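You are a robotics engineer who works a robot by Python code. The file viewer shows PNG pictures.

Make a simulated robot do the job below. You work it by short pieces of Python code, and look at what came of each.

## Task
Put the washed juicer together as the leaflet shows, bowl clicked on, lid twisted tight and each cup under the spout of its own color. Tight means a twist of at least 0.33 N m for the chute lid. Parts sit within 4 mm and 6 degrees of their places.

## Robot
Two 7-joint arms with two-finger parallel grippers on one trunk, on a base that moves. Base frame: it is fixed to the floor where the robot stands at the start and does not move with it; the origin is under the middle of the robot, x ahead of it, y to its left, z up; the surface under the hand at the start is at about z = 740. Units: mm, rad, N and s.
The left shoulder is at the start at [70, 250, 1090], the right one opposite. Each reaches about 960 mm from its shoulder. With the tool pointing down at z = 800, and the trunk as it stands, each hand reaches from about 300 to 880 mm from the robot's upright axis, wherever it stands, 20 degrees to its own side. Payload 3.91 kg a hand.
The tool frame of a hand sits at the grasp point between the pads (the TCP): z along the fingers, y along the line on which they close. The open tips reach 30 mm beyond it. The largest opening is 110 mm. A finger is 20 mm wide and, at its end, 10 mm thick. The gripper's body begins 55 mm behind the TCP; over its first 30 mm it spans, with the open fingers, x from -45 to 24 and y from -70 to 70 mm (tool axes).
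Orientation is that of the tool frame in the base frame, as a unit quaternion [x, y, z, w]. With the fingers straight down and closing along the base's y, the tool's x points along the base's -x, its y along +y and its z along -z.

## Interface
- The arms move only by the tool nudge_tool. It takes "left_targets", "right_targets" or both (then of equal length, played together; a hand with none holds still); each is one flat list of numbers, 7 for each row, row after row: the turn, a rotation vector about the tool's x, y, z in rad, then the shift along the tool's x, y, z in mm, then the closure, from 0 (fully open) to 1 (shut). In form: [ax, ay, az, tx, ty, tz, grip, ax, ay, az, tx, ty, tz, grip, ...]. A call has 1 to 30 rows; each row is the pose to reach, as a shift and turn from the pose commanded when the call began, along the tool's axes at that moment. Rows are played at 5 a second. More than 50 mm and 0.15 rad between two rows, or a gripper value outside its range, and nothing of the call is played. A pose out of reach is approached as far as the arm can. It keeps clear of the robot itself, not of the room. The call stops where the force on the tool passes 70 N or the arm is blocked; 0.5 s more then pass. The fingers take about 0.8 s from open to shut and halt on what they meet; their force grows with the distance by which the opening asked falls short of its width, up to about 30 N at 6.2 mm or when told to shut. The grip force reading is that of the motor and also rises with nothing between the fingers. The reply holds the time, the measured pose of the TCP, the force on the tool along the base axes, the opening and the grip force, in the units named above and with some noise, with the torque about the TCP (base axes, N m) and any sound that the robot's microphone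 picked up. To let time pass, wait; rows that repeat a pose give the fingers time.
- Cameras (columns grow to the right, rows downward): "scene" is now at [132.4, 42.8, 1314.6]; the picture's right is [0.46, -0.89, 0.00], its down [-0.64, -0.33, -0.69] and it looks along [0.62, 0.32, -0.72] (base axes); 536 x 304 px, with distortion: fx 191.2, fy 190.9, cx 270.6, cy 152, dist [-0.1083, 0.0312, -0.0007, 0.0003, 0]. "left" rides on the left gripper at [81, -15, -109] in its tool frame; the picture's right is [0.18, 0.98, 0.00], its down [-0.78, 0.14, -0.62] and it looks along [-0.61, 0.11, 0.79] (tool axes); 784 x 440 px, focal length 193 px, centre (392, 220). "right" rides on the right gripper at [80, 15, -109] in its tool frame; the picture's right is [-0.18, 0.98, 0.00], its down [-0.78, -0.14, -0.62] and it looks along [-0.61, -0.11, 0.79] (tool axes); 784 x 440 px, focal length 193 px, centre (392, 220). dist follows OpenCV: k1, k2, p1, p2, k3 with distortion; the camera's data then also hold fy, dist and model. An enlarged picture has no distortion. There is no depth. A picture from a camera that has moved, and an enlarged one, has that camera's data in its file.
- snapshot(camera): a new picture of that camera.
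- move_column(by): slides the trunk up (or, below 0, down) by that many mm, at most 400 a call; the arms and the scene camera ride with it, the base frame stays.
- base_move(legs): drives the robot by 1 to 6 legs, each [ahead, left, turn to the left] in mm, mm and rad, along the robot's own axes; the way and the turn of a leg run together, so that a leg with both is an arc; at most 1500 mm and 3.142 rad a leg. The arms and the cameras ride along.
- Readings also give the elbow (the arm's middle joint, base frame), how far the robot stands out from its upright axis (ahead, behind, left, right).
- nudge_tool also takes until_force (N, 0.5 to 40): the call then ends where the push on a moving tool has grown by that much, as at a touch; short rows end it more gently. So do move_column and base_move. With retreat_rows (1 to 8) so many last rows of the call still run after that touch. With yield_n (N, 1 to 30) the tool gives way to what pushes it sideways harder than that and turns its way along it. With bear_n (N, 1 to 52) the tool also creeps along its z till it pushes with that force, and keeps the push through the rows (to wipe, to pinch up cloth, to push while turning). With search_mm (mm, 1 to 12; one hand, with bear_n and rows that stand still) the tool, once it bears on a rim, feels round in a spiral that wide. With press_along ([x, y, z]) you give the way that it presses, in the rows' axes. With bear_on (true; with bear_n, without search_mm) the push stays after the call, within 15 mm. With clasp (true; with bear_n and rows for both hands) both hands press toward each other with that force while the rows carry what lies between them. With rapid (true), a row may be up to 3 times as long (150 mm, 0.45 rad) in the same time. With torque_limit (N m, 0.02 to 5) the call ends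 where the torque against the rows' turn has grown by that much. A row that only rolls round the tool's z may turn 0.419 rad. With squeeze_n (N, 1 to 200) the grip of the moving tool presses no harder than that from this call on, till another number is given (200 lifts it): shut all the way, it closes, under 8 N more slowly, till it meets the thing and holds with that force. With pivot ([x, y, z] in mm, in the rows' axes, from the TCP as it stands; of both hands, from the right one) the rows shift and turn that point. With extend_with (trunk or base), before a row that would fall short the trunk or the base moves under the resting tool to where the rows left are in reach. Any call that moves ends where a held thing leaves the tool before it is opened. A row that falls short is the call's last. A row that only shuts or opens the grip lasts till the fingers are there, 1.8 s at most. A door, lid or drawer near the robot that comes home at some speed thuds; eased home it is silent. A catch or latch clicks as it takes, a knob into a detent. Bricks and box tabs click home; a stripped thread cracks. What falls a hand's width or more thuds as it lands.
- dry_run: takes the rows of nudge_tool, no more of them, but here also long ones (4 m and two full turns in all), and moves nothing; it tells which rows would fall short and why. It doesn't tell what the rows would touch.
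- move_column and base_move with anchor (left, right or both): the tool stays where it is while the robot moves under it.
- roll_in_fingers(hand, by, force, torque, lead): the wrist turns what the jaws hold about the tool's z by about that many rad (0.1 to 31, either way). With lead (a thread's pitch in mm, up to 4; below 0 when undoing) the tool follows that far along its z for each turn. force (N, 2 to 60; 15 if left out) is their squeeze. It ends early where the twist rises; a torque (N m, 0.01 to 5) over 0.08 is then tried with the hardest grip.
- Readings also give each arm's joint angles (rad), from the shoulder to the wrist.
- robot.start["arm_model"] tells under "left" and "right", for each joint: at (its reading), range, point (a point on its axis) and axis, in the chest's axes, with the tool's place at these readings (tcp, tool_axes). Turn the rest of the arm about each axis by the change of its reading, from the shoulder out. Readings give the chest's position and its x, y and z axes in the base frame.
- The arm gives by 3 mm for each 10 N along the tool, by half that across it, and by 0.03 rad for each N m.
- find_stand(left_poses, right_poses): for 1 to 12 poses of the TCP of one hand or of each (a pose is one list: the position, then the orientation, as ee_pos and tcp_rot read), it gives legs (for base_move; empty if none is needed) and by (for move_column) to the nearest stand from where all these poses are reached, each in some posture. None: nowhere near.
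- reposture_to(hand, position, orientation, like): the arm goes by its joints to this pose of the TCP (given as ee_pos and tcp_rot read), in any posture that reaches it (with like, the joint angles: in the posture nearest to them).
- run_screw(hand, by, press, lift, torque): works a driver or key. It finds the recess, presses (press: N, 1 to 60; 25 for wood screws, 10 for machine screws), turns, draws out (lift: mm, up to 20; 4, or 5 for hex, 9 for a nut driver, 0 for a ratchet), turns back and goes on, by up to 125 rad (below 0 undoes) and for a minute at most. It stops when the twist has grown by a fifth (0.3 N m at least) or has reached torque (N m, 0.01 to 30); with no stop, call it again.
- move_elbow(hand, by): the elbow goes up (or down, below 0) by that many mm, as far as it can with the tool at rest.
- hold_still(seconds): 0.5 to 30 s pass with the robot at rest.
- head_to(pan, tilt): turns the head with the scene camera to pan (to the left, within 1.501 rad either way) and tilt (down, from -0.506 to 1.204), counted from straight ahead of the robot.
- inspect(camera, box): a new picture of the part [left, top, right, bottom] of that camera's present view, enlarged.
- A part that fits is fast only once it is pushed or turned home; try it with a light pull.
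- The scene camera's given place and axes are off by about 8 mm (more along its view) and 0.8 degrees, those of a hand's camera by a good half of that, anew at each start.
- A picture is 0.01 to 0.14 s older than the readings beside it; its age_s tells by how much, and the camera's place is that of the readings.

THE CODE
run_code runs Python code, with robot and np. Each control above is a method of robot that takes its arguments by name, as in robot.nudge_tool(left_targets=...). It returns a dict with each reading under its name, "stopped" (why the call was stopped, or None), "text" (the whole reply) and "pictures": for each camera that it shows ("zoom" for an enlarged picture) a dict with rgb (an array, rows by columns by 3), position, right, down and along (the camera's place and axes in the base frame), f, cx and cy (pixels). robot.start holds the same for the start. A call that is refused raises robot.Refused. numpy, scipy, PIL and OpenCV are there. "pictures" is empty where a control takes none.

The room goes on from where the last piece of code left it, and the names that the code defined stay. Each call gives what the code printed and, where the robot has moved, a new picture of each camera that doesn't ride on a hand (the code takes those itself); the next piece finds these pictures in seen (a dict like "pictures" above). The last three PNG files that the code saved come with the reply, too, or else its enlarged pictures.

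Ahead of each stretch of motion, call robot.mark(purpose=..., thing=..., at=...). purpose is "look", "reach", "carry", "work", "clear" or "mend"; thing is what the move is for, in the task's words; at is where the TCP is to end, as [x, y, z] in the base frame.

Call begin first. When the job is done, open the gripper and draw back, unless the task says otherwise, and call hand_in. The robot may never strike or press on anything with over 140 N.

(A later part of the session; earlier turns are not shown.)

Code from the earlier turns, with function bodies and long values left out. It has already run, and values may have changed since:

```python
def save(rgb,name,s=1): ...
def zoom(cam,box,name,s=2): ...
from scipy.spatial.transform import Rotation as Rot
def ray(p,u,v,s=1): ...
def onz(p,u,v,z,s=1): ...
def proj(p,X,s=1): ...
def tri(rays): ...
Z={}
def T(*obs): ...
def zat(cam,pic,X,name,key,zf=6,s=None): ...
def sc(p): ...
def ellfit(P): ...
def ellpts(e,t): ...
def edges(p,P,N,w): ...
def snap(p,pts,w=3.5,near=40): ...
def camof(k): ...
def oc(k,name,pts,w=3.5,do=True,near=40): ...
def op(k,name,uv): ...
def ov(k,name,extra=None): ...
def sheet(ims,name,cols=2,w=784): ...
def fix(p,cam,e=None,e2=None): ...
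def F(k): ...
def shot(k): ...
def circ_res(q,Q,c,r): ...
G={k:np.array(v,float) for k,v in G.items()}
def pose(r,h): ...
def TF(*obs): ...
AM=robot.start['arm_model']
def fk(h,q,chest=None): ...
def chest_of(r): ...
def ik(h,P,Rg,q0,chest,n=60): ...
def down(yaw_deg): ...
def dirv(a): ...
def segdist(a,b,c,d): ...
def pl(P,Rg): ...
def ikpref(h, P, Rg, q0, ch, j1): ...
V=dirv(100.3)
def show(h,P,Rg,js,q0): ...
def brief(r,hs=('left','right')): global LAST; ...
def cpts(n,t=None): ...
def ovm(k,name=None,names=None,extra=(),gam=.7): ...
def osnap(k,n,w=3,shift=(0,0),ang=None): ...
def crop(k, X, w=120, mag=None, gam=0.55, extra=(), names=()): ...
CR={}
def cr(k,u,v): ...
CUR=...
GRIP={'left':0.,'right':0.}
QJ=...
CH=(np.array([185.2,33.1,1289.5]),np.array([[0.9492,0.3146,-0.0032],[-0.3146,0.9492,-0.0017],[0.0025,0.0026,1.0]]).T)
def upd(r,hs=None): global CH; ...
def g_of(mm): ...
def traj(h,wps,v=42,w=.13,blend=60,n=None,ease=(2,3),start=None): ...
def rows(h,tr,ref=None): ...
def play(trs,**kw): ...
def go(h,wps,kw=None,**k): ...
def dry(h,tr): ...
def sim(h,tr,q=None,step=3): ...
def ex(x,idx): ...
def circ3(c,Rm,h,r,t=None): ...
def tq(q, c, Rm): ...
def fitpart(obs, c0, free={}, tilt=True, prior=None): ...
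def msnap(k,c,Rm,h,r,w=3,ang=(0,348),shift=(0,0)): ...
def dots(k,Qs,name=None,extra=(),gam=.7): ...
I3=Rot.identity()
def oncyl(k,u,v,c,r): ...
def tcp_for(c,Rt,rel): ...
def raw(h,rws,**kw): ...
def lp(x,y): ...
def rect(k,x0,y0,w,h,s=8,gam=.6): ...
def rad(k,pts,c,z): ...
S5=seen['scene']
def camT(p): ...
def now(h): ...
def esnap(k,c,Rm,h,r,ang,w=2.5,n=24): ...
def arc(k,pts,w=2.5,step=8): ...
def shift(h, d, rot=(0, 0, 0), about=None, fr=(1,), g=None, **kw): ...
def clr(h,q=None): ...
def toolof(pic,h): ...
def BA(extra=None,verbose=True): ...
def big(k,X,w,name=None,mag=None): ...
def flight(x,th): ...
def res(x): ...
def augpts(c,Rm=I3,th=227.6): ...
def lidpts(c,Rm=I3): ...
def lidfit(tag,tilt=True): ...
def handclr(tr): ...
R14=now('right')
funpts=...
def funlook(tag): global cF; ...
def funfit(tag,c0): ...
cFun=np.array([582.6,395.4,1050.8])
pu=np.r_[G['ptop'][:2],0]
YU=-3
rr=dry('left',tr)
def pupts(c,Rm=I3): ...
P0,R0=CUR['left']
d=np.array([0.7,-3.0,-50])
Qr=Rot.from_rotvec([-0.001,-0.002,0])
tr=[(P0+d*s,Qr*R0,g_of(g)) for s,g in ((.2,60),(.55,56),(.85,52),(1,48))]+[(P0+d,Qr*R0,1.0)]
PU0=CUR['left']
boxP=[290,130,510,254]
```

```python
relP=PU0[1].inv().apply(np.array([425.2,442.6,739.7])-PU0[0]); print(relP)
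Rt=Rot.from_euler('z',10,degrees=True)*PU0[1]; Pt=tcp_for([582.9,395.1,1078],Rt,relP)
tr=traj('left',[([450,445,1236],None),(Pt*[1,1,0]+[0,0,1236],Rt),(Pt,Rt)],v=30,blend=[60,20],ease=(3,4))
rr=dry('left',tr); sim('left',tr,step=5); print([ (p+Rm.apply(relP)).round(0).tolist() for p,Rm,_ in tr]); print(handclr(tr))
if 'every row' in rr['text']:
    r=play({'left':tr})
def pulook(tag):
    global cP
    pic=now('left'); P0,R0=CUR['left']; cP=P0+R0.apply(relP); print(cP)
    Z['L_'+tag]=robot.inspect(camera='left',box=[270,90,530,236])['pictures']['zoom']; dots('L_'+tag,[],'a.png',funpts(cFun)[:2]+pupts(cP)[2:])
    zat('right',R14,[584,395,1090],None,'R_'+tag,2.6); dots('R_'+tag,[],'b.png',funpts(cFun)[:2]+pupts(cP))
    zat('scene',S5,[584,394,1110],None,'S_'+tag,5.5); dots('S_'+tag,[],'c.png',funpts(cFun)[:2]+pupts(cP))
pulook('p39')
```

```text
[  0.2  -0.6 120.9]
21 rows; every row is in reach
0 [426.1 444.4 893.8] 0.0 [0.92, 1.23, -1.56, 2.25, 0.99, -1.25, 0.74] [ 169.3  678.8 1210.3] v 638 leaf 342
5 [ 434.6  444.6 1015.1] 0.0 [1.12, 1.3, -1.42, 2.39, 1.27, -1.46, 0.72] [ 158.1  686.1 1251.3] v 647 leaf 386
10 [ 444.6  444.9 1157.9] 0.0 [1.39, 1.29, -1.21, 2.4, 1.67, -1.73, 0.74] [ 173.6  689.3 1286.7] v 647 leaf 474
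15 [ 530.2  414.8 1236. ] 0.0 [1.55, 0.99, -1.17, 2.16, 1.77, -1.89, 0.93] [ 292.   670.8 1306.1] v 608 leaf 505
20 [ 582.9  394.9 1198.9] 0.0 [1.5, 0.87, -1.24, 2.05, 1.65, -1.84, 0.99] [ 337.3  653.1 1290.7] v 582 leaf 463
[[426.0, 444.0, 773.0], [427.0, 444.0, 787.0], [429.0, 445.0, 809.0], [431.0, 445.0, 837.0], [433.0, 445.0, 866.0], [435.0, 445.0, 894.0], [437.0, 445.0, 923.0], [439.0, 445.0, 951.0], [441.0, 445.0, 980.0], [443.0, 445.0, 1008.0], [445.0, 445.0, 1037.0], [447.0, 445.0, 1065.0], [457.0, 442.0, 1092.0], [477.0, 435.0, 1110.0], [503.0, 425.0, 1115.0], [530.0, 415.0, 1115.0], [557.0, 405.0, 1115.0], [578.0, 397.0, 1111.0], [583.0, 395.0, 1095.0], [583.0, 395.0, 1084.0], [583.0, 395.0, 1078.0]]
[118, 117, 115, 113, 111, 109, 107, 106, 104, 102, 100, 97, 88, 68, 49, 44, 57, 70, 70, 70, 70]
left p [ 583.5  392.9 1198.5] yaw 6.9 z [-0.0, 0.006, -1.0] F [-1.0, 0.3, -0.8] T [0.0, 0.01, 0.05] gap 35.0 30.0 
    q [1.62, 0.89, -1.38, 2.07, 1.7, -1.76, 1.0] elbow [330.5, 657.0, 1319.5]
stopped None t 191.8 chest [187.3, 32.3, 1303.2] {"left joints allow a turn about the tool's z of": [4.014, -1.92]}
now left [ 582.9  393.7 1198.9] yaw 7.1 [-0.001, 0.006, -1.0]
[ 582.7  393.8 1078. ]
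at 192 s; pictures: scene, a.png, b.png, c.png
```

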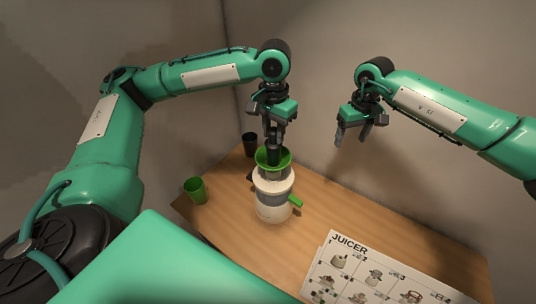

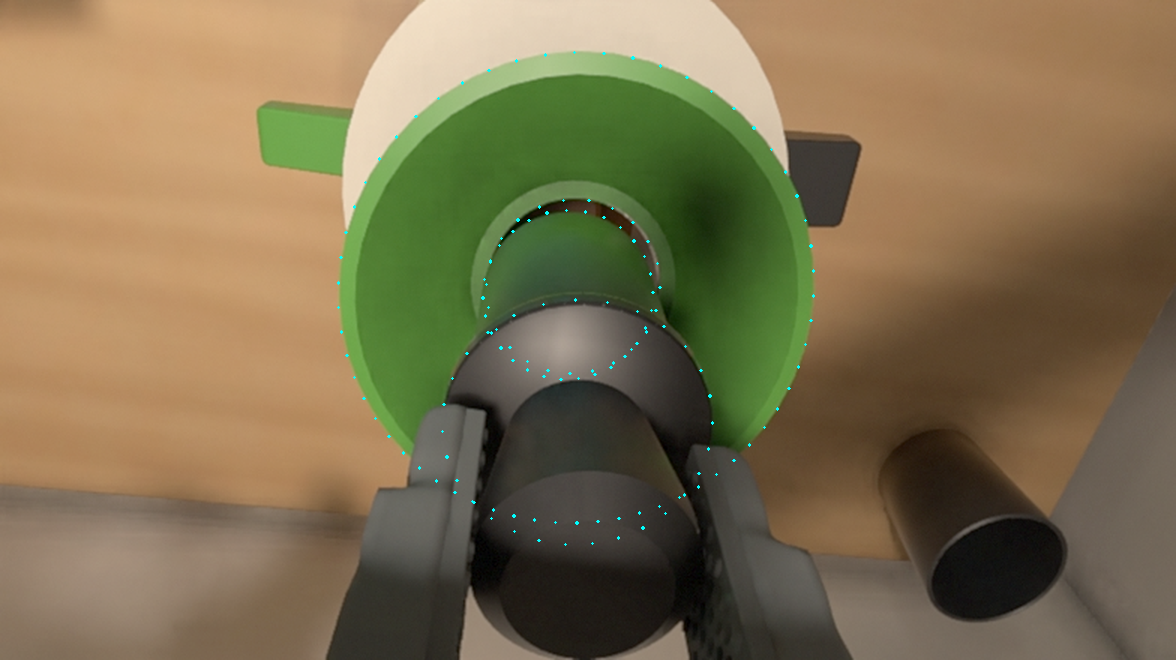

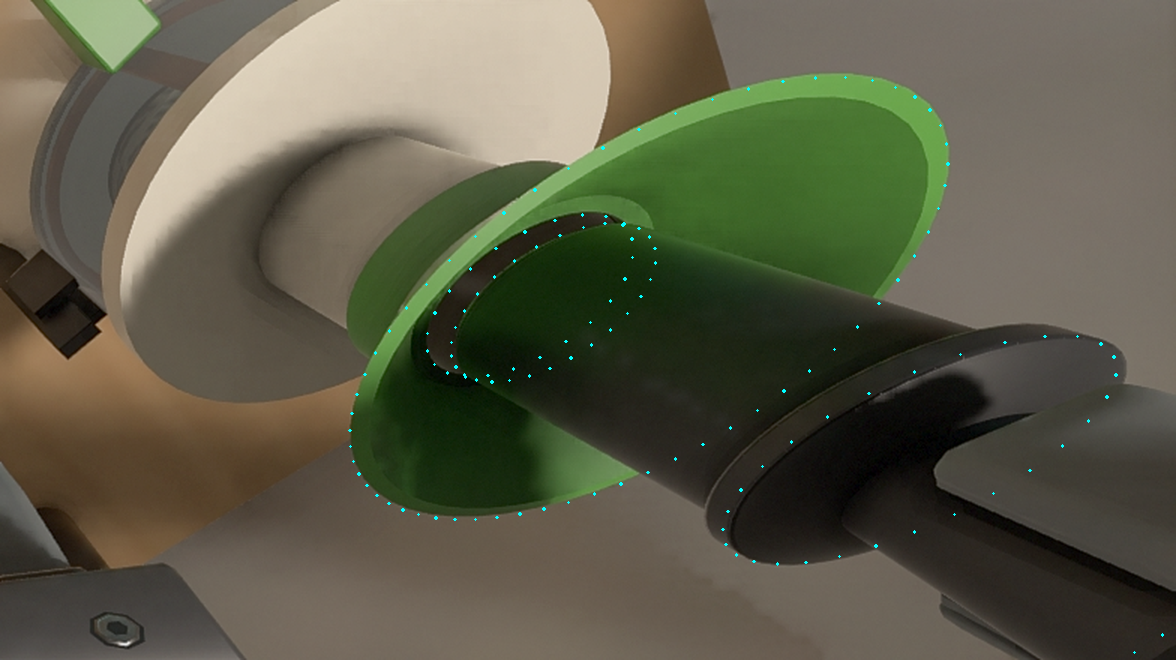

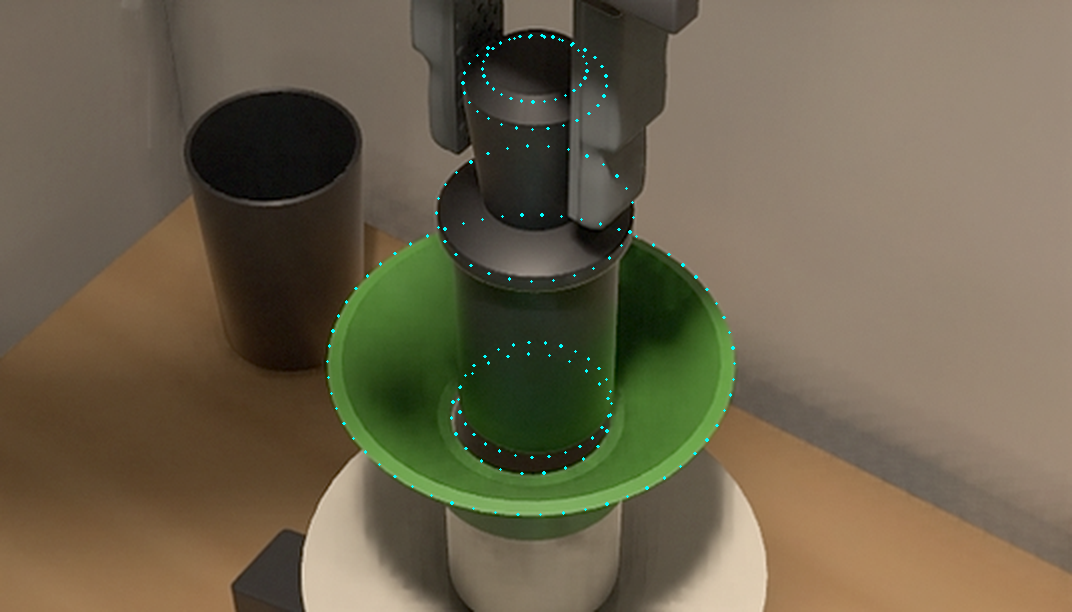

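```python
P0,R0=CUR['left']
r=play({'left':[(P0+[0.1,1.1,-z],R0,1.0) for z in (2,4.5,7,10,14,25,40,55,68,75,79,82,84)]},until_force=3)
pulook('p40')
```

```text
left p [ 583.   393.4 1120.7] yaw 7.0 z [-0.0, 0.006, -1.0] F [1.0, 0.6, 0.8] T [0.0, -0.01, 0.02] gap 35.0 30.2 
    q [1.5, 0.91, -1.46, 2.1, 1.55, -1.65, 0.99] elbow [324.8, 659.3, 1285.6]
stopped stopped in row 13 (left hand): the force on the tool changed by as much as was asked; the commanded pose now lies on the row's line, as far along as the tool got t 196.3 chest [187.6, 32.0, 1302.7] {"left joints allow a turn about the tool's z of": [3.84, -1.92], 'stopped in row 13 (left hand)': "the force on the tool changed by as much as was asked; the commanded pose now lies on the row's line, as far along as the tool got"}
now left [ 583.1  395.5 1120. ] yaw 7.1 [-0.0, 0.005, -1.0]
[583.  395.5 999.1]
at 196 s; pictures: scene, a.png, b.png, c.png
```

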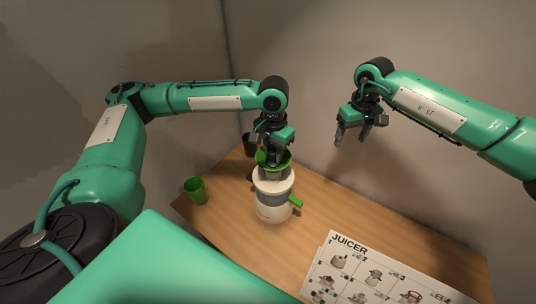

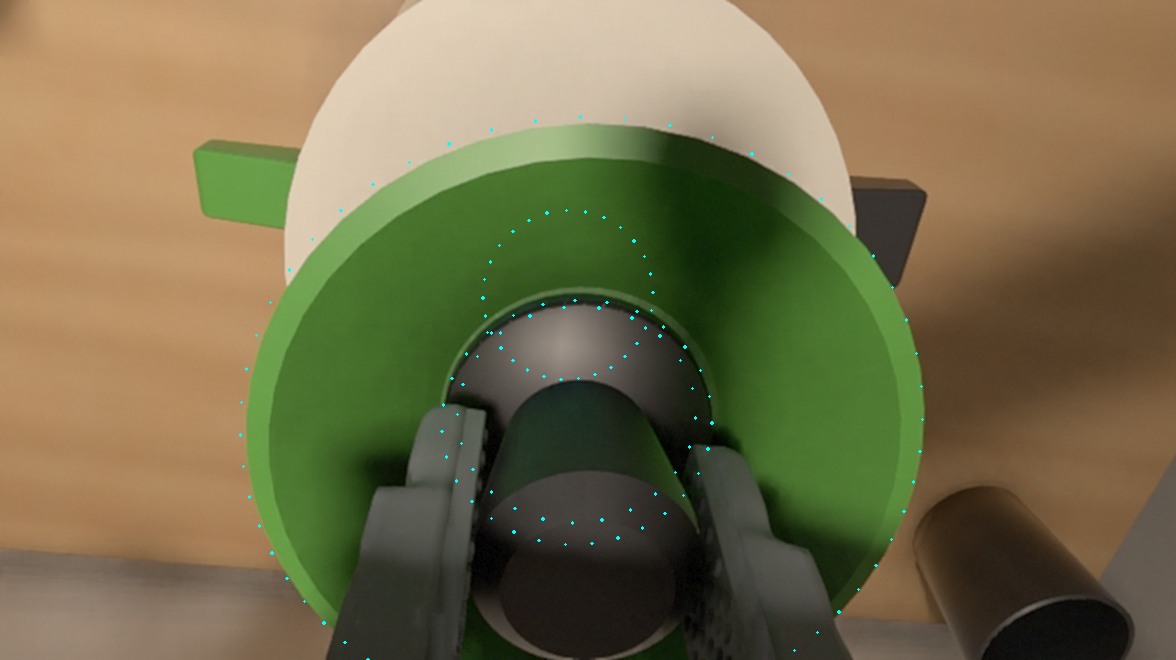

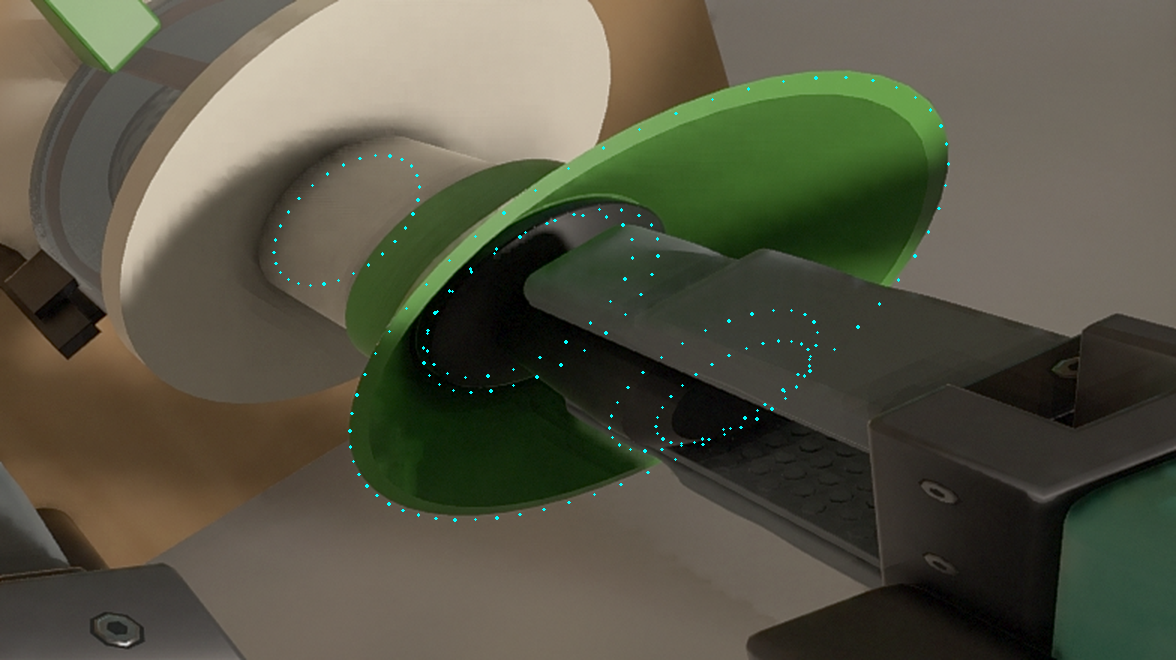

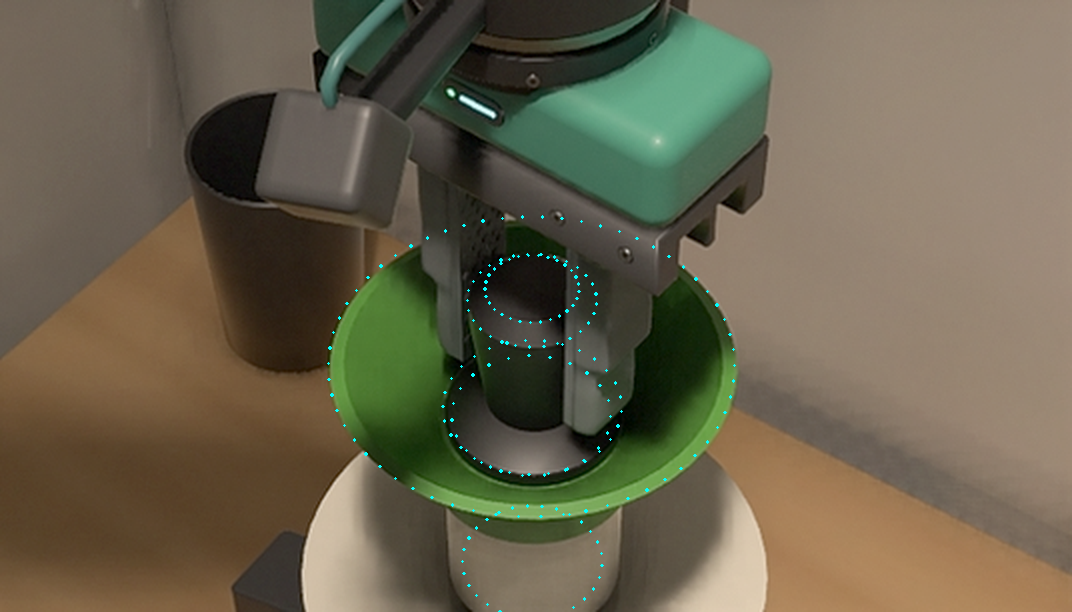

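```python
zat('right',R14,[605,300,900],None,'R41_g',6); zat('scene',S5,[600,320,880],None,'S41_g',6); zat('scene',S5,[560,480,880],None,'S41_k',6)
L41=robot.snapshot(camera='left')['pictures']['left']; zat('left',L41,[605,290,905],None,'L41_g',6); zat('left',L41,[560,500,905],None,'L41_k',6)
ims=[]
for k,X,w in (('R41_g',[607,290,908],280),('S41_g',[607,290,908],140),('L41_g',[607,290,908],280),('L41_k',[560,500,910],280),('S41_k',[560,500,910],140)):
    im,m=crop(k,X,w,gam=.6); CR[k]=m; ims.append(im)
sheet(ims,'a.png',3,560)
```

```text
at 196 s; pictures: a.png
```

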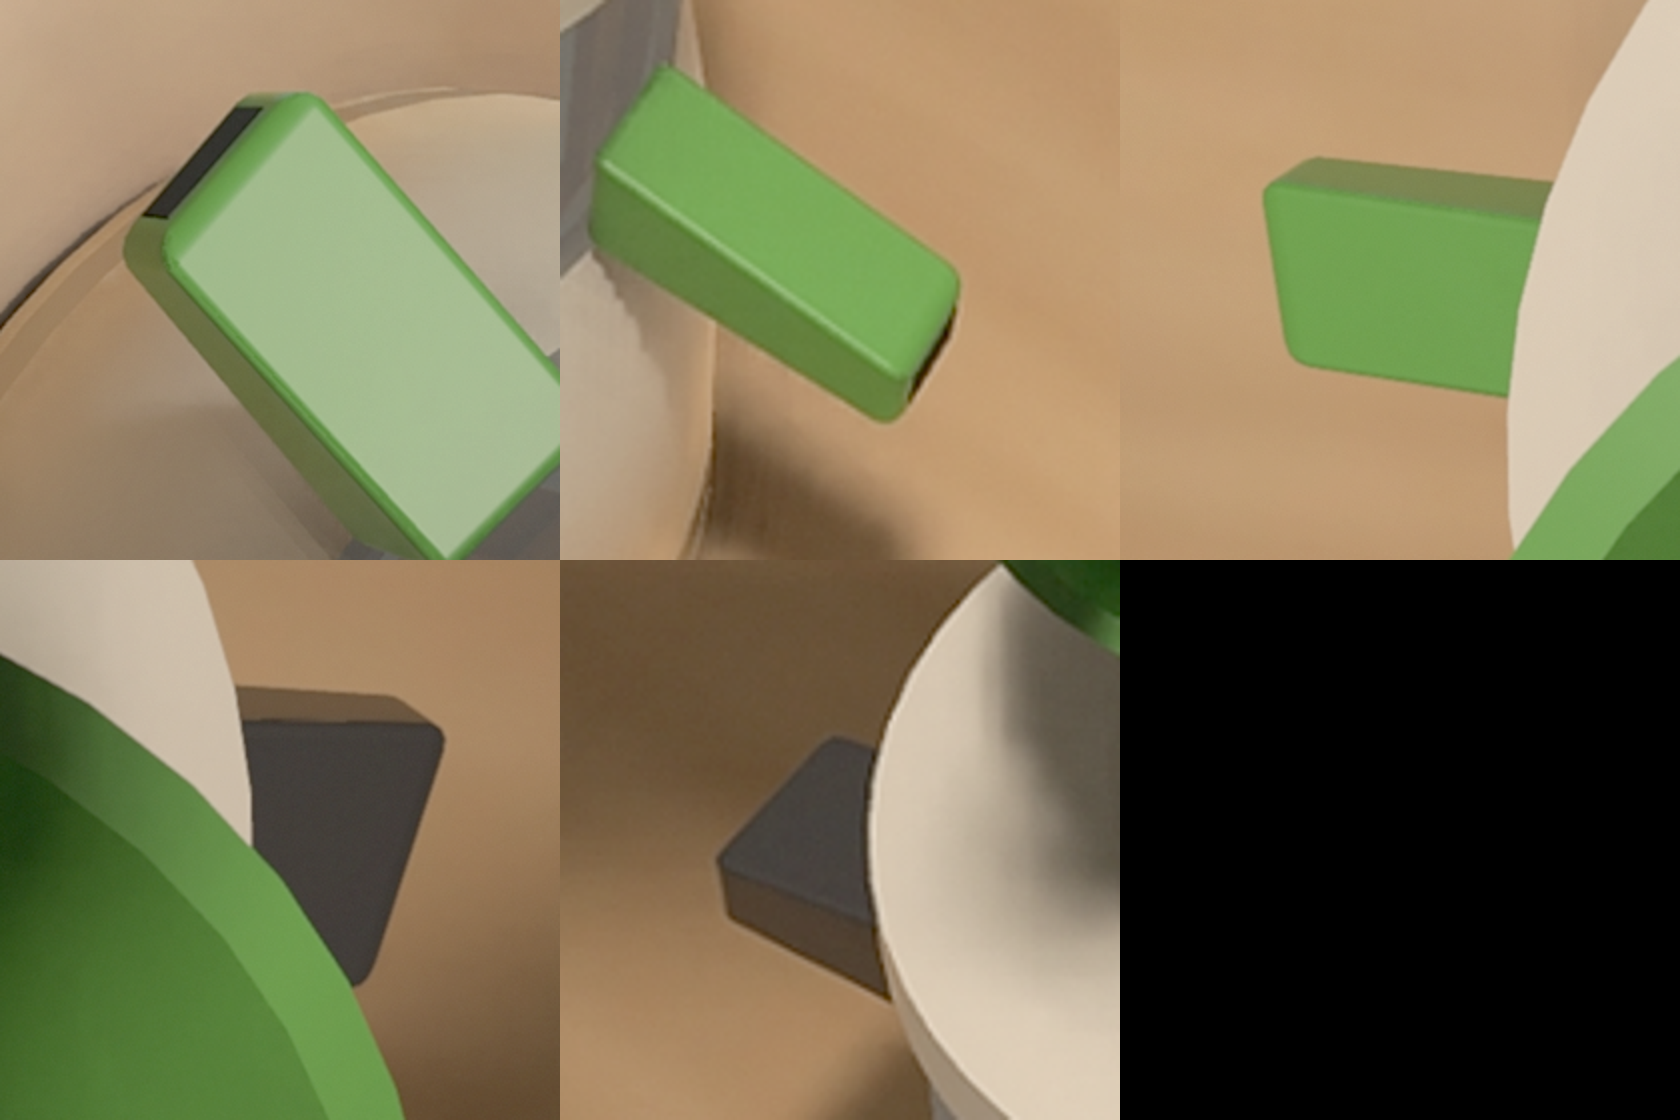

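```python
np.set_printoptions(precision=2,suppress=True,linewidth=160)
gf=tri([cr('R41_g',315,100),cr('S41_g',903,378),cr('L41_g',1265,190)])
gb=tri([cr('R41_g',168,260),cr('S41_g',960,278),cr('L41_g',1293,360)])
kf=tri([cr('L41_k',443,730),cr('S41_k',718,860)])
kb=tri([cr('L41_k',368,988),cr('S41_k',835,737)])
print(gf,gb,kf,kb,sep='\n')
A=np.array([583.6,394.6])
for a,b in ((gf,gb),(kf,kb)):
    m=(a[0]+b[0])/2; d=m[:2]-A
    print(m,np.linalg.norm(d),np.degrees(np.arctan2(d[1],d[0])),np.linalg.norm(a[0]-b[0]))
print(G)
print([k for k in Z])
import os; print(os.getcwd(), sorted(os.listdir('.'))[:200])
```

```text
(array([599.09, 273.35, 912.52]), [1.0, 1.4, 1.3])
(array([618.82, 277.67, 911.53]), [0.8, 0.9, 1.1])
(array([542.07, 512.24, 910.82]), [0.5, 0.5])
(array([575.25, 522.17, 905.96]), [1.0, 1.0])
[608.95 275.51 912.02] 121.76219606043777 -77.98157288738966 20.217268083610232
[558.66 517.2  908.39] 125.11488469979082 101.49740123944902 34.97155042253591
{'base': array([584.08, 394.68]), 'base.top': array([894.36,  69.07]), 'fun': array([425.13, 264.2 ]), 'fun.top': array([784.76,  57.98]), 'fun.hole': array([759.82,  23.41]), 'cage': array([555.72, 683.39]), 'cage.top': array([829.56,  64.7 ]), 'sieve': array([799.06, 441.57]), 'sieve.top': array([833.19,  58.44]), 'gcup': array([373.65, 671.97]), 'gcup.top': array([864.49,  42.89]), 'bowl': array([ 846.12, -125.73]), 'bowl.top': array([839.07,  69.57]), 'bowl.hole': array([741.79,  20.16]), 'lid': array([816.25, 134.17]), 'lid.top': array([824.46,  26.02]), 'lid.disc': array([755.41,  74.09]), 'kcup': array([740.33, 733.18]), 'kcup.top': array([864.54,  42.9 ]), 'tip': array([584.02, 394.66, 928.1 ]), 'post': array([665.52, 412.96, 954.23]), 'ptop': array([424.74, 442.74, 864.13]), 'abc': array([ 9.56, 55.74, 30.14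]), 'aug': array([730.06, 601.03]), 'aug.top': array([821.75,  12.95]), 'bowl.in': array([839.06,  66.05]), 'lid.in': array([824.61,  23.39])}
['Rbowl', 'Rlid', 'Rbase', 'Lbowl', 'Lbase', 'Lcup', 'Sback', 'Sleft', 'Sbase', 'S_top', 'L_top', 'R_top', 'R_sieve', 'L_auger', 'L_cage', 'S_fun', 'S_push', 'S_cage', 'L_fun', 'L_push', 'L_gcup', 'L_fm', 'L_fp', 'R_fm', 'R_fp', 'S_fleft', 'S_fright', 'S0', 'L0', 'R0', 'S_above', 'R_above', 'S_fin', 'S_under', 'S1_bowl', 'S1_lid', 'S1_base', 'L1', 'R1', 'S1_aug', 'R1_bowl', 'R1_lid', 'R1_sieve', 'R1_base', 'R1_aug', 'L1_lid', 'L1_base', 'L1_cage', 'L1_aug', 'L1_bowl', 'L1_gcup', 'S1_kcup', 'R1_post', 'L1_post', 'S1_post', 'R2', 'R2_bowl', 'R2_lid', 'R3', 'R4', 'R4_b', 'R4_f', 'S2_b', 'R5_f', 'R6_f', 'R7_f', 'S3_l0', 'S3_l1', 'S3_l2', 'S3_l3', 'L2', 'L2_cage', 'L2_gcup', 'L2_aug', 'R8_lid', 'S4_b', 'L3', 'L4', 'L5', 'L5_c', 'S5_c', 'L5_t', 'L6_c', 'S6_c', 'L6_t', 'L7_c', 'S7_c', 'L8', 'S8_c', 'L9', 'L9_s', 'L10_s', 'L11_s', 'L12_s', 'L12_t', 'S12_s', 'L13_s', 'L13_t', 'S13_s', 'L14_s', 'L14_t', 'S14_s', 'L15_t', 'S15_s', 'L16', 'L16_a', 'S16_s', 'L17_a', 'L18_a', 'S18_a', 'L18_z', 'S18_z', 'L19_a', 'L20_a', 'L21_a', 'L22_z', 'L22_a', 'S22_a', 'L23_a', 'S23_a', 'R9_lid', 'S24_a', 'R10_lid', 'R11_l', 'S25_l', 'L24', 'S26_l', 'L26', 'S_l27', 'L_l27', 'S_l28', 'L_l28', 'S_l29', 'L_l29', 'L30_f', 'R14', 'S30', 'L31_f', 'L32_f', 'L33_f', 'R33', 'S33', 'L_f34', 'R_f34', 'S_f34', 'R_f35', 'S_f35', 'L36_p', 'L37_p', 'L38_p', 'L_p39', 'R_p39', 'S_p39', 'L_p40', 'R_p40', 'S_p40', 'R41_g', 'S41_g', 'S41_k', 'L41_g', 'L41_k']
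/workdir/runs/start0 ['.link', '.mark', '.new', '.shown', 'L.png', 'R.png', 'a.png', 'b.png', 'c.png', 'leaf.png', 'now.json', 'parts.png', 'pics', 'printed.txt']
at 196 s; pictures: none, as the robot has not moved
```

View /workdir/runs/start0/leaf.png

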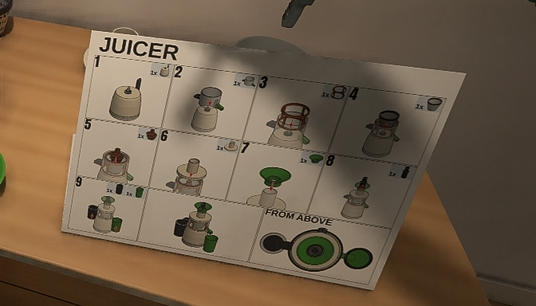

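```python
from PIL import Image
S6=robot.snapshot(camera='scene')['pictures']['scene']; Z['S42']=S6
Lp=robot.snapshot(camera='left')['pictures']['left']; Z['L42']=Lp
Rp=robot.snapshot(camera='right')['pictures']['right']; Z['R42']=Rp
save(S6['rgb'],'a.png',2); save(Lp['rgb'],'b.png',1.5); save(Rp['rgb'],'c.png',1.5)
print(AM['left']['range'])
```

```text
[[-1.15192, 2.96706], [-0.40143, 2.56563], [-2.56563, 2.56563], [0.03491, 2.51327], [-2.86234, 2.86234], [-2.00713, 2.00713], [-3.00197, 3.00197]]
at 196 s; pictures: a.png, b.png, c.png
```

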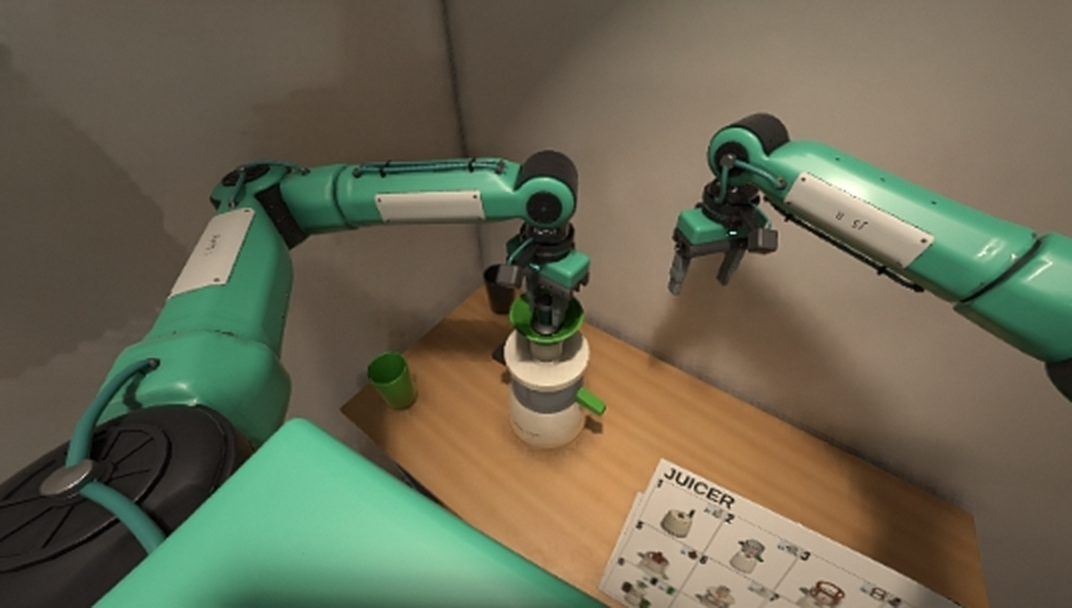

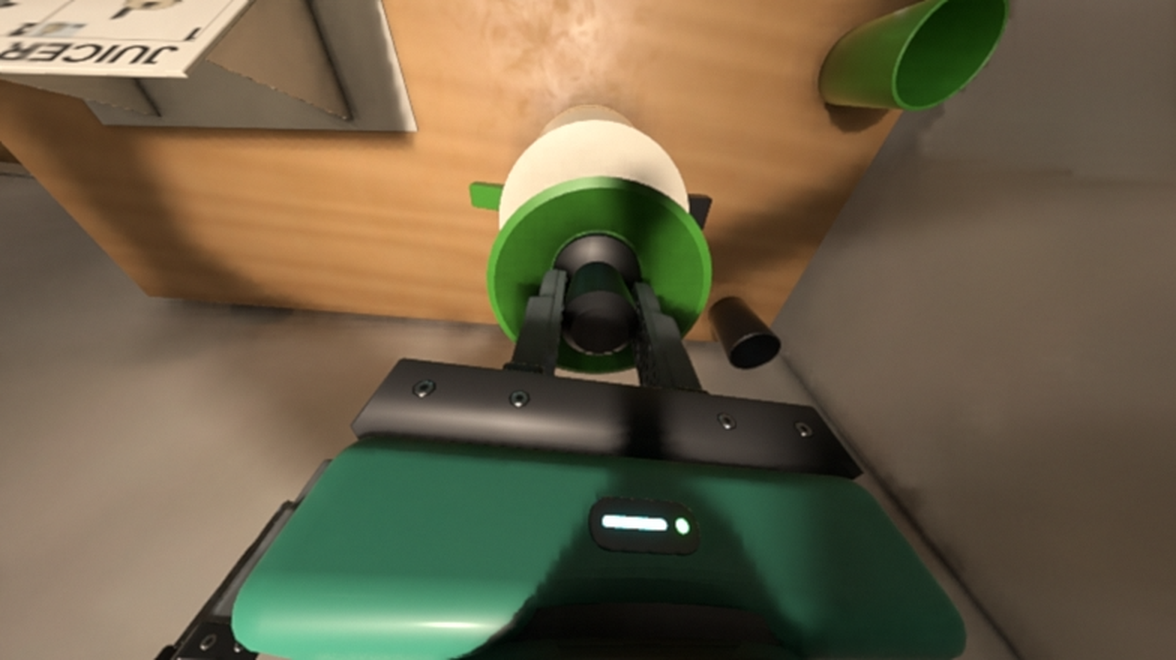

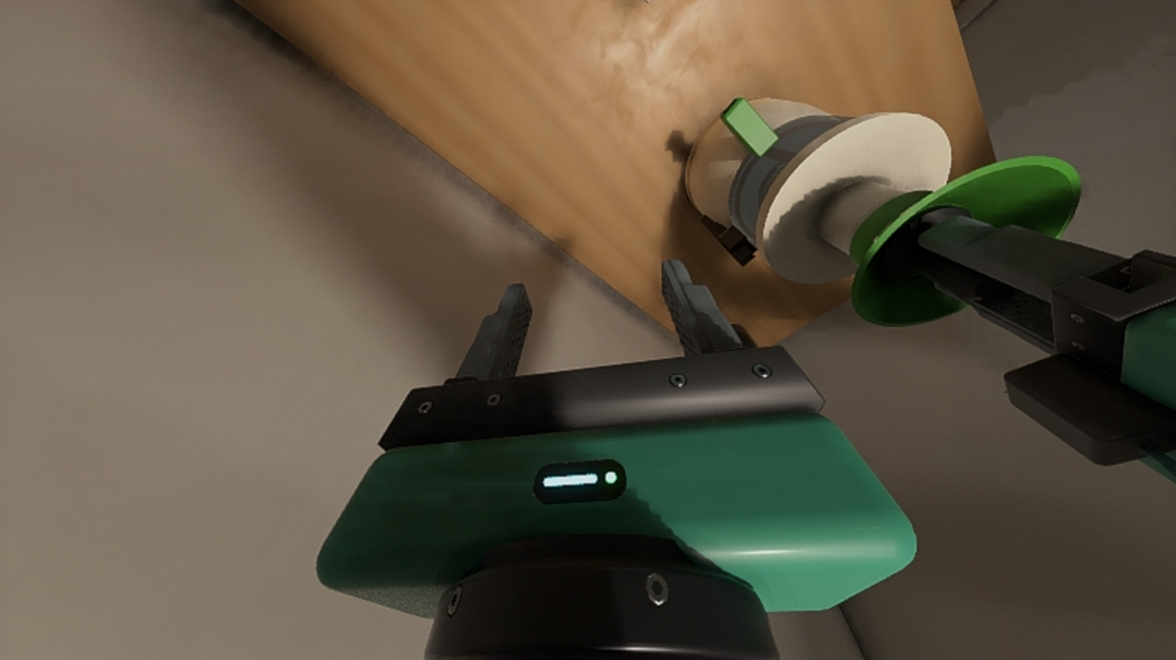

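```python
for k,n in (('S_above','a.png'),('R_above','b.png'),('S_fin','c.png')):
    p=Z[k]; print(k,p['rgb'].shape,p['f']); save(p['rgb'],n,2 if k[0]=='S' else 1.5)
for i,p in enumerate(fk('left',QJ['left'],CH)[2]): print(i,p)
print(CH)
```

```text
S_above (306, 536, 3) 1247.6
R_above (440, 784, 3) 1412.7
S_fin (306, 536, 3) 1062.7
0 [ 196.33  216.72 1303.02]
1 [ 172.48  288.46 1303.08]
2 [ 212.92  401.31 1297.92]
3 [ 325.95  658.05 1287.01]
4 [ 417.45  580.69 1295.03]
5 [ 579.4   389.06 1312.55]
6 [ 579.63  389.52 1257.55]
(array([ 187.6,   32. , 1302.7]), array([[ 0.95, -0.31,  0.  ],
       [ 0.31,  0.95,  0.  ],
       [-0.  , -0.  ,  1.  ]]))
at 196 s; pictures: a.png, b.png, c.png
```

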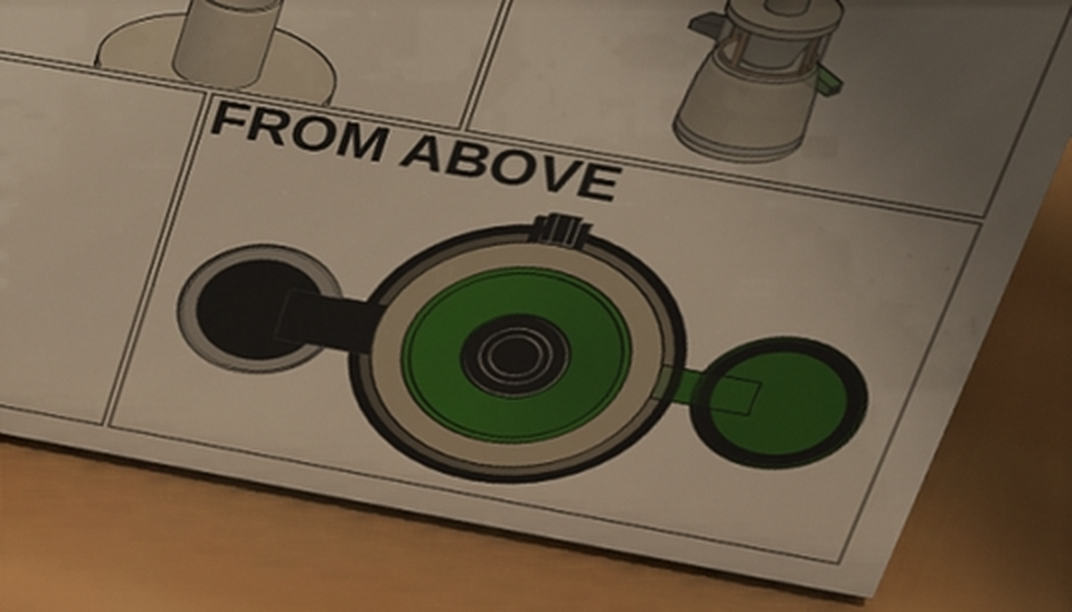

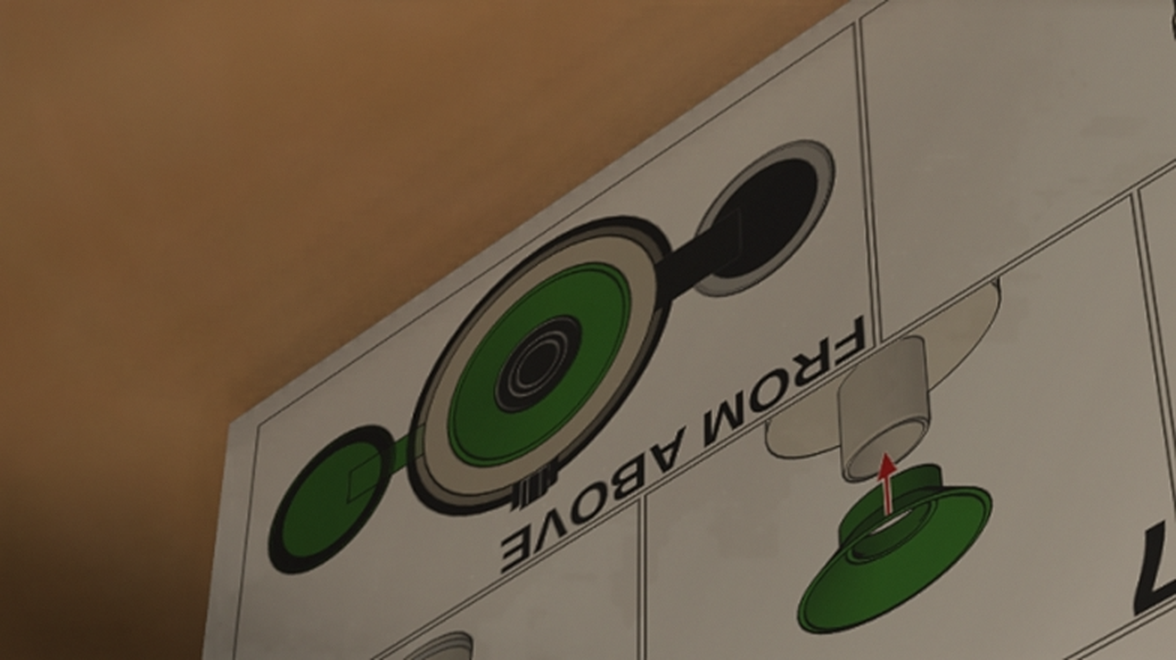

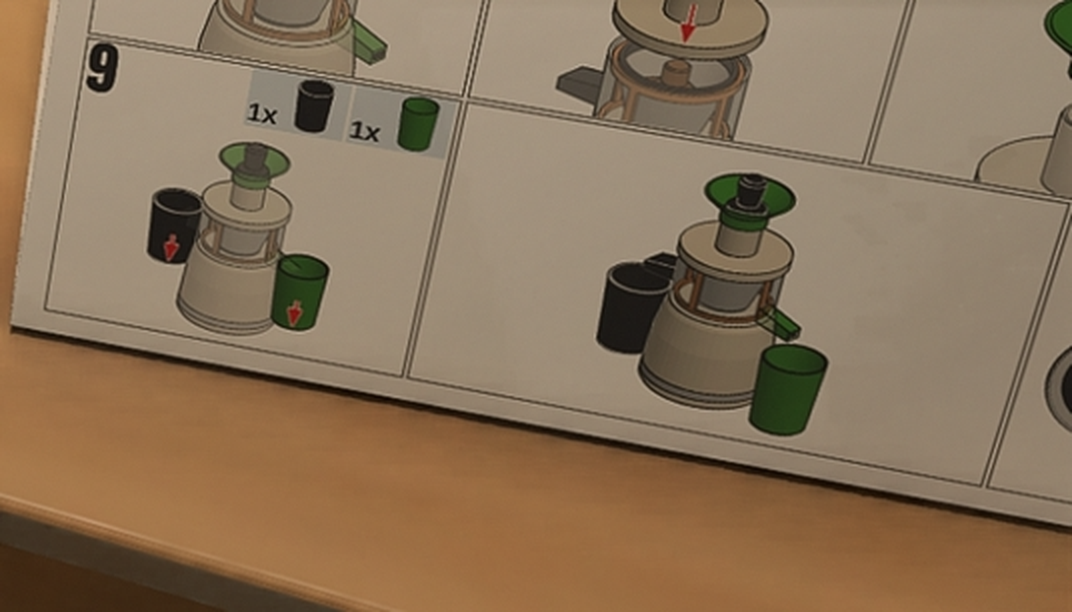

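```python
from scipy.spatial import cKDTree
AX=np.array([583.6,394.6]); SPK=102.6; SPG=SPK-180
def pol(r,a,z): return np.r_[AX+r*dirv(a)[:2],z]
def lean(yaw,t):
    # fingers down, wrist leaning by t degrees toward the camera's side
    Rm=down(yaw)*Rot.from_euler('y',-t,degrees=True); return Rm
print(lean(0,25).apply([0,0,1]))
def rev(c,prof,step=4):
    o=[]
    for (z0,r0),(z1,r1) in zip(prof[:-1],prof[1:]):
        n=max(2,int(np.hypot(z1-z0,r1-r0)/step))
        for s in np.linspace(0,1,n):
            r=r0+(r1-r0)*s; t=np.linspace(0,2*np.pi,max(4,int(2*np.pi*r/step)),endpoint=False)
            o.append(np.c_[c[0]+r*np.cos(t),c[1]+r*np.sin(t),np.full(len(t),z0+(z1-z0)*s)])
    return np.vstack(o)
def boxs(lo,hi,step=5):
    g=[np.linspace(a,b,max(2,int(abs(b-a)/step)+1)) for a,b in zip(lo,hi)]; X=np.stack(np.meshgrid(*g,indexing='ij'),-1).reshape(-1,3)
    return X[np.any((X==np.array(lo))|(X==np.array(hi)),1)]
def rz(X,a): return Rot.from_euler('z',a,degrees=True).apply(X)+np.r_[AX,0]
juic=np.vstack([rev(AX,[(740,85),(760,85),(864,76),(894,70),(984,70),(984,74),(999,74),(999,31),(1072,31),(1096,58),(1096,18),(1124,18),(1124,0)]),
   rz(boxs((70,-17,888),(125,17,914),4),SPK),rz(boxs((70,-17,900),(105,17,935),4),SPK),rz(boxs((70,-11,892),(123,11,914),4),SPG),rz(boxs((70,-11,900),(100,11,928),4),SPG),rz(boxs((72,-16,800),(95,16,955),4),12.9)])
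def quad(a,b,c,d,step=5):
    a,b,c,d=map(np.array,(a,b,c,d)); s=np.linspace(0,1,int(np.linalg.norm(b-a)/step)+2)[:,None,None]; t=np.linspace(0,1,int(np.linalg.norm(d-a)/step)+2)[None,:,None]
    return ((1-s)*(1-t)*a+s*(1-t)*b+s*t*c+(1-s)*t*d).reshape(-1,3)
c1_=np.array([560,139,1004.]);c2_=np.array([671,-261,1004.]);b1=np.array([415,99,743.]);e_=(c2_-c1_); eu=e_/np.linalg.norm(e_); sb=np.array([601,147,743.])
leaf=np.vstack([quad(c1_,c2_,b1+e_,b1),quad(b1,sb,sb+e_,b1+e_),quad(b1+30*eu,sb+30*eu,c1_+30*eu,c1_+30*eu)])
OB={'juicer':cKDTree(juic),'leaf':cKDTree(leaf)}
def cupcl(c,z0=740): return rev(c,[(z0,0),(z0,34),(z0+124.5,43)])
def handpts(gap):
    o=[boxs((-45,-70,-85),(24,70,-55),7),boxs((-48,-70,-137),(40,70,-85),7),boxs((40,-45,-140),(108,18,-98),7)]
    for s in (1,-1):
        o+=[boxs((-10,s*gap/2,0),(10,s*(gap/2+11),30),5),boxs((-12,s*gap/2,-55),(12,s*(gap/2+20),0),5)]
    return np.vstack(o)
def check(tr,q=None,cup=None,others=(),step=1,h='left',gapf=None):
    q=QJ[h] if q is None else q; obs=dict(OB)
    for i,c in enumerate(others): obs['cup%d'%i]=cKDTree(cupcl(c))
    for i,(P,Rm,g) in enumerate(tr):
        q,e,pts=ik(h,P,Rm,q,CH)
        if i%step and i!=len(tr)-1: continue
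        X=P+Rm.apply(handpts(86 if cup is not None else 110*(1-g))); t=np.linspace(0,1,40)[:,None]
        A=np.vstack([pts[3]+(pts[5]-pts[3])*t,pts[5]+(pts[6]-pts[5])*t[::8]])
        s='%2d %s e%.0f q%s elb%s v e%.0f w%.0f h%.0f |'%(i,P.round().astype(int),e,q.round(1),pts[3].round().astype(int),pts[3]@V,pts[5]@V,(X@V).max())
        for n,T in obs.items():
            s+=' %s h%.0f a%.0f'%(n,T.query(X)[0].min(),T.query(A)[0].min()-52)
            if cup is not None: s+=' c%.0f'%T.query(cupcl(P[:2],P[2]-cup)[::3])[0].min()
        print(s)
    return q
KC=G['kcup'].copy(); GC=G['gcup'].copy(); ZG=868; TL=25
KT=pol(135,SPK,ZG); GT=pol(135,SPG,ZG); print(KT,GT)
P0,R0=CUR['left']; GRIP_s=GRIP['left']; GRIP['left']=g_of(49)
Rk=lean(-10,TL)
t1=traj('left',[(P0+[0,0,75],R0,g_of(49)),(np.r_[KC,ZG]+[-75,-60,270],lean(0,12),g_of(90)),(np.r_[KC,ZG]-Rk.apply([0,0,80]),Rk,0),(np.r_[KC,ZG],Rk,0)],blend=[30,120,40])
q=check(t1,others=[KC,GC],step=2); GRIP['left']=GRIP_s
Rk2=lean(-70,TL)
t2=traj('left',[(np.r_[KC,ZG+25],Rk),(pol(215,SPK-8,ZG+22),Rk2),(pol(175,SPK,ZG+8),Rk2),(KT+[0,0,6],Rk2),(KT,Rk2)],start=(np.r_[KC,ZG],Rk),blend=[20,40,20,4])
q=check(t2,q,cup=ZG-740,others=[GC],step=2)
```

```text
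[ 0.42  0.   -0.91]
[554.15 526.35 868.  ] [613.05 262.85 868.  ]
 0 [ 583  395 1134] e0 q[ 1.5  0.9 -1.4  2.1  1.6 -1.7  1. ] elb[ 325  658 1292] v e590 w284 h357 | juicer h6 a102 leaf h242 a324 cup0 h379 a477 cup1 h359 a375
 2 [ 589  414 1190] e0 q[ 1.6  0.9 -1.4  2.   1.7 -1.7  0.9] elb[ 320  660 1315] v e593 w301 h374 | juicer h36 a159 leaf h286 a379 cup0 h404 a512 cup1 h392 a398
 4 [ 611  491 1175] e0 q[ 1.6  1.  -1.4  1.9  1.6 -1.7  0.7] elb[ 282  674 1305] v e612 w375 h448 | juicer h45 a159 leaf h342 a422 cup0 h340 a462 cup1 h358 a391
 6 [ 634  567 1160] e0 q[ 1.5  1.1 -1.4  1.8  1.5 -1.6  0.4] elb[ 260  679 1298] v e622 w448 h522 | juicer h81 a186 leaf h406 a473 cup0 h288 a417 cup1 h341 a387
 8 [ 657  638 1130] e0 q[ 1.5  1.1 -1.4  1.6  1.5 -1.5  0.2] elb[ 252  681 1287] v e625 w517 h591 | juicer h136 a207 leaf h460 a519 cup0 h240 a369 cup1 h333 a375
10 [ 678  691 1073] e0 q[ 1.4  1.1 -1.4  1.4  1.5 -1.3 -0.1] elb[ 255  679 1267] v e622 w572 h645 | juicer h179 a220 leaf h500 a546 cup0 h178 a302 cup1 h302 a345
12 [695 719 999] e0 q[ 1.3  1.  -1.4  1.3  1.5 -1.1 -0.3] elb[ 266  672 1237] v e614 w605 h677 | juicer h183 a230 leaf h523 a553 cup0 h104 a223 cup1 h233 a291
14 [716 737 923] e0 q[ 1.1  0.9 -1.4  1.   1.6 -0.9 -0.5] elb[ 294  656 1199] v e593 w625 h695 | juicer h184 a222 leaf h542 a538 cup0 h31 a143 cup1 h189 a235
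16 [736 734 877] e0 q[ 1.1  0.8 -1.4  0.9  1.7 -0.9 -0.6] elb[ 327  635 1174] v e566 w618 h689 | juicer h178 a201 leaf h542 a510 cup0 h12 a94 cup1 h186 a206
17 [740 733 868] e0 q[ 1.1  0.8 -1.4  0.8  1.7 -0.8 -0.6] elb[ 334  629 1168] v e559 w617 h687 | juicer h178 a196 leaf h541 a503 cup0 h12 a84 cup1 h186 a201
 0 [739 732 882] e0 q[ 1.1  0.8 -1.4  0.9  1.7 -0.9 -0.6] elb[ 329  635 1176] v e566 w616 h687 | juicer h179 a200 c227 leaf h546 a510 c567 cup0 h190 a210 c285
 2 [714 715 893] e0 q[ 1.1  0.9 -1.4  1.   1.7 -0.9 -0.7] elb[ 300  649 1183] v e585 w615 h682 | juicer h163 a203 c198 leaf h526 a524 c545 cup0 h172 a212 c258
 4 [671 684 892] e0 q[ 1.   1.  -1.4  1.2  1.8 -0.9 -0.9] elb[ 262  662 1188] v e604 w609 h675 | juicer h127 a179 c148 leaf h487 a528 c507 cup0 h141 a201 c213
 6 [628 653 891] e0 q[ 1.   1.1 -1.4  1.3  1.8 -1.  -1.1] elb[ 231  669 1194] v e617 w599 h674 | juicer h84 a157 c101 leaf h457 a509 c473 cup0 h120 a182 c171
 8 [591 627 890] e0 q[ 1.   1.1 -1.4  1.4  1.8 -1.1 -1.3] elb[ 212  673 1199] v e624 w588 h667 | juicer h69 a142 c65 leaf h444 a491 c446 cup0 h111 a164 c138
10 [554 583 882] e0 q[ 0.9  1.2 -1.4  1.6  1.8 -1.  -1.3] elb[ 188  676 1205] v e632 w553 h632 | juicer h48 a108 c25 leaf h411 a450 c404 cup0 h79 a138 c116
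12 [553 532 874] e0 q[ 0.9  1.2 -1.4  1.7  1.7 -1.  -1.2] elb[ 194  675 1199] v e629 w504 h583 | juicer h18 a67 c17 leaf h362 a399 c353 cup0 h73 a144 c142
13 [554 526 868] e0 q[ 0.9  1.2 -1.4  1.7  1.7 -0.9 -1.2] elb[ 198  673 1195] v e627 w498 h577 | juicer h10 a59 c15 leaf h357 a394 c347 cup0 h70 a142 c146
at 196 s; pictures: none, as the robot has not moved
```

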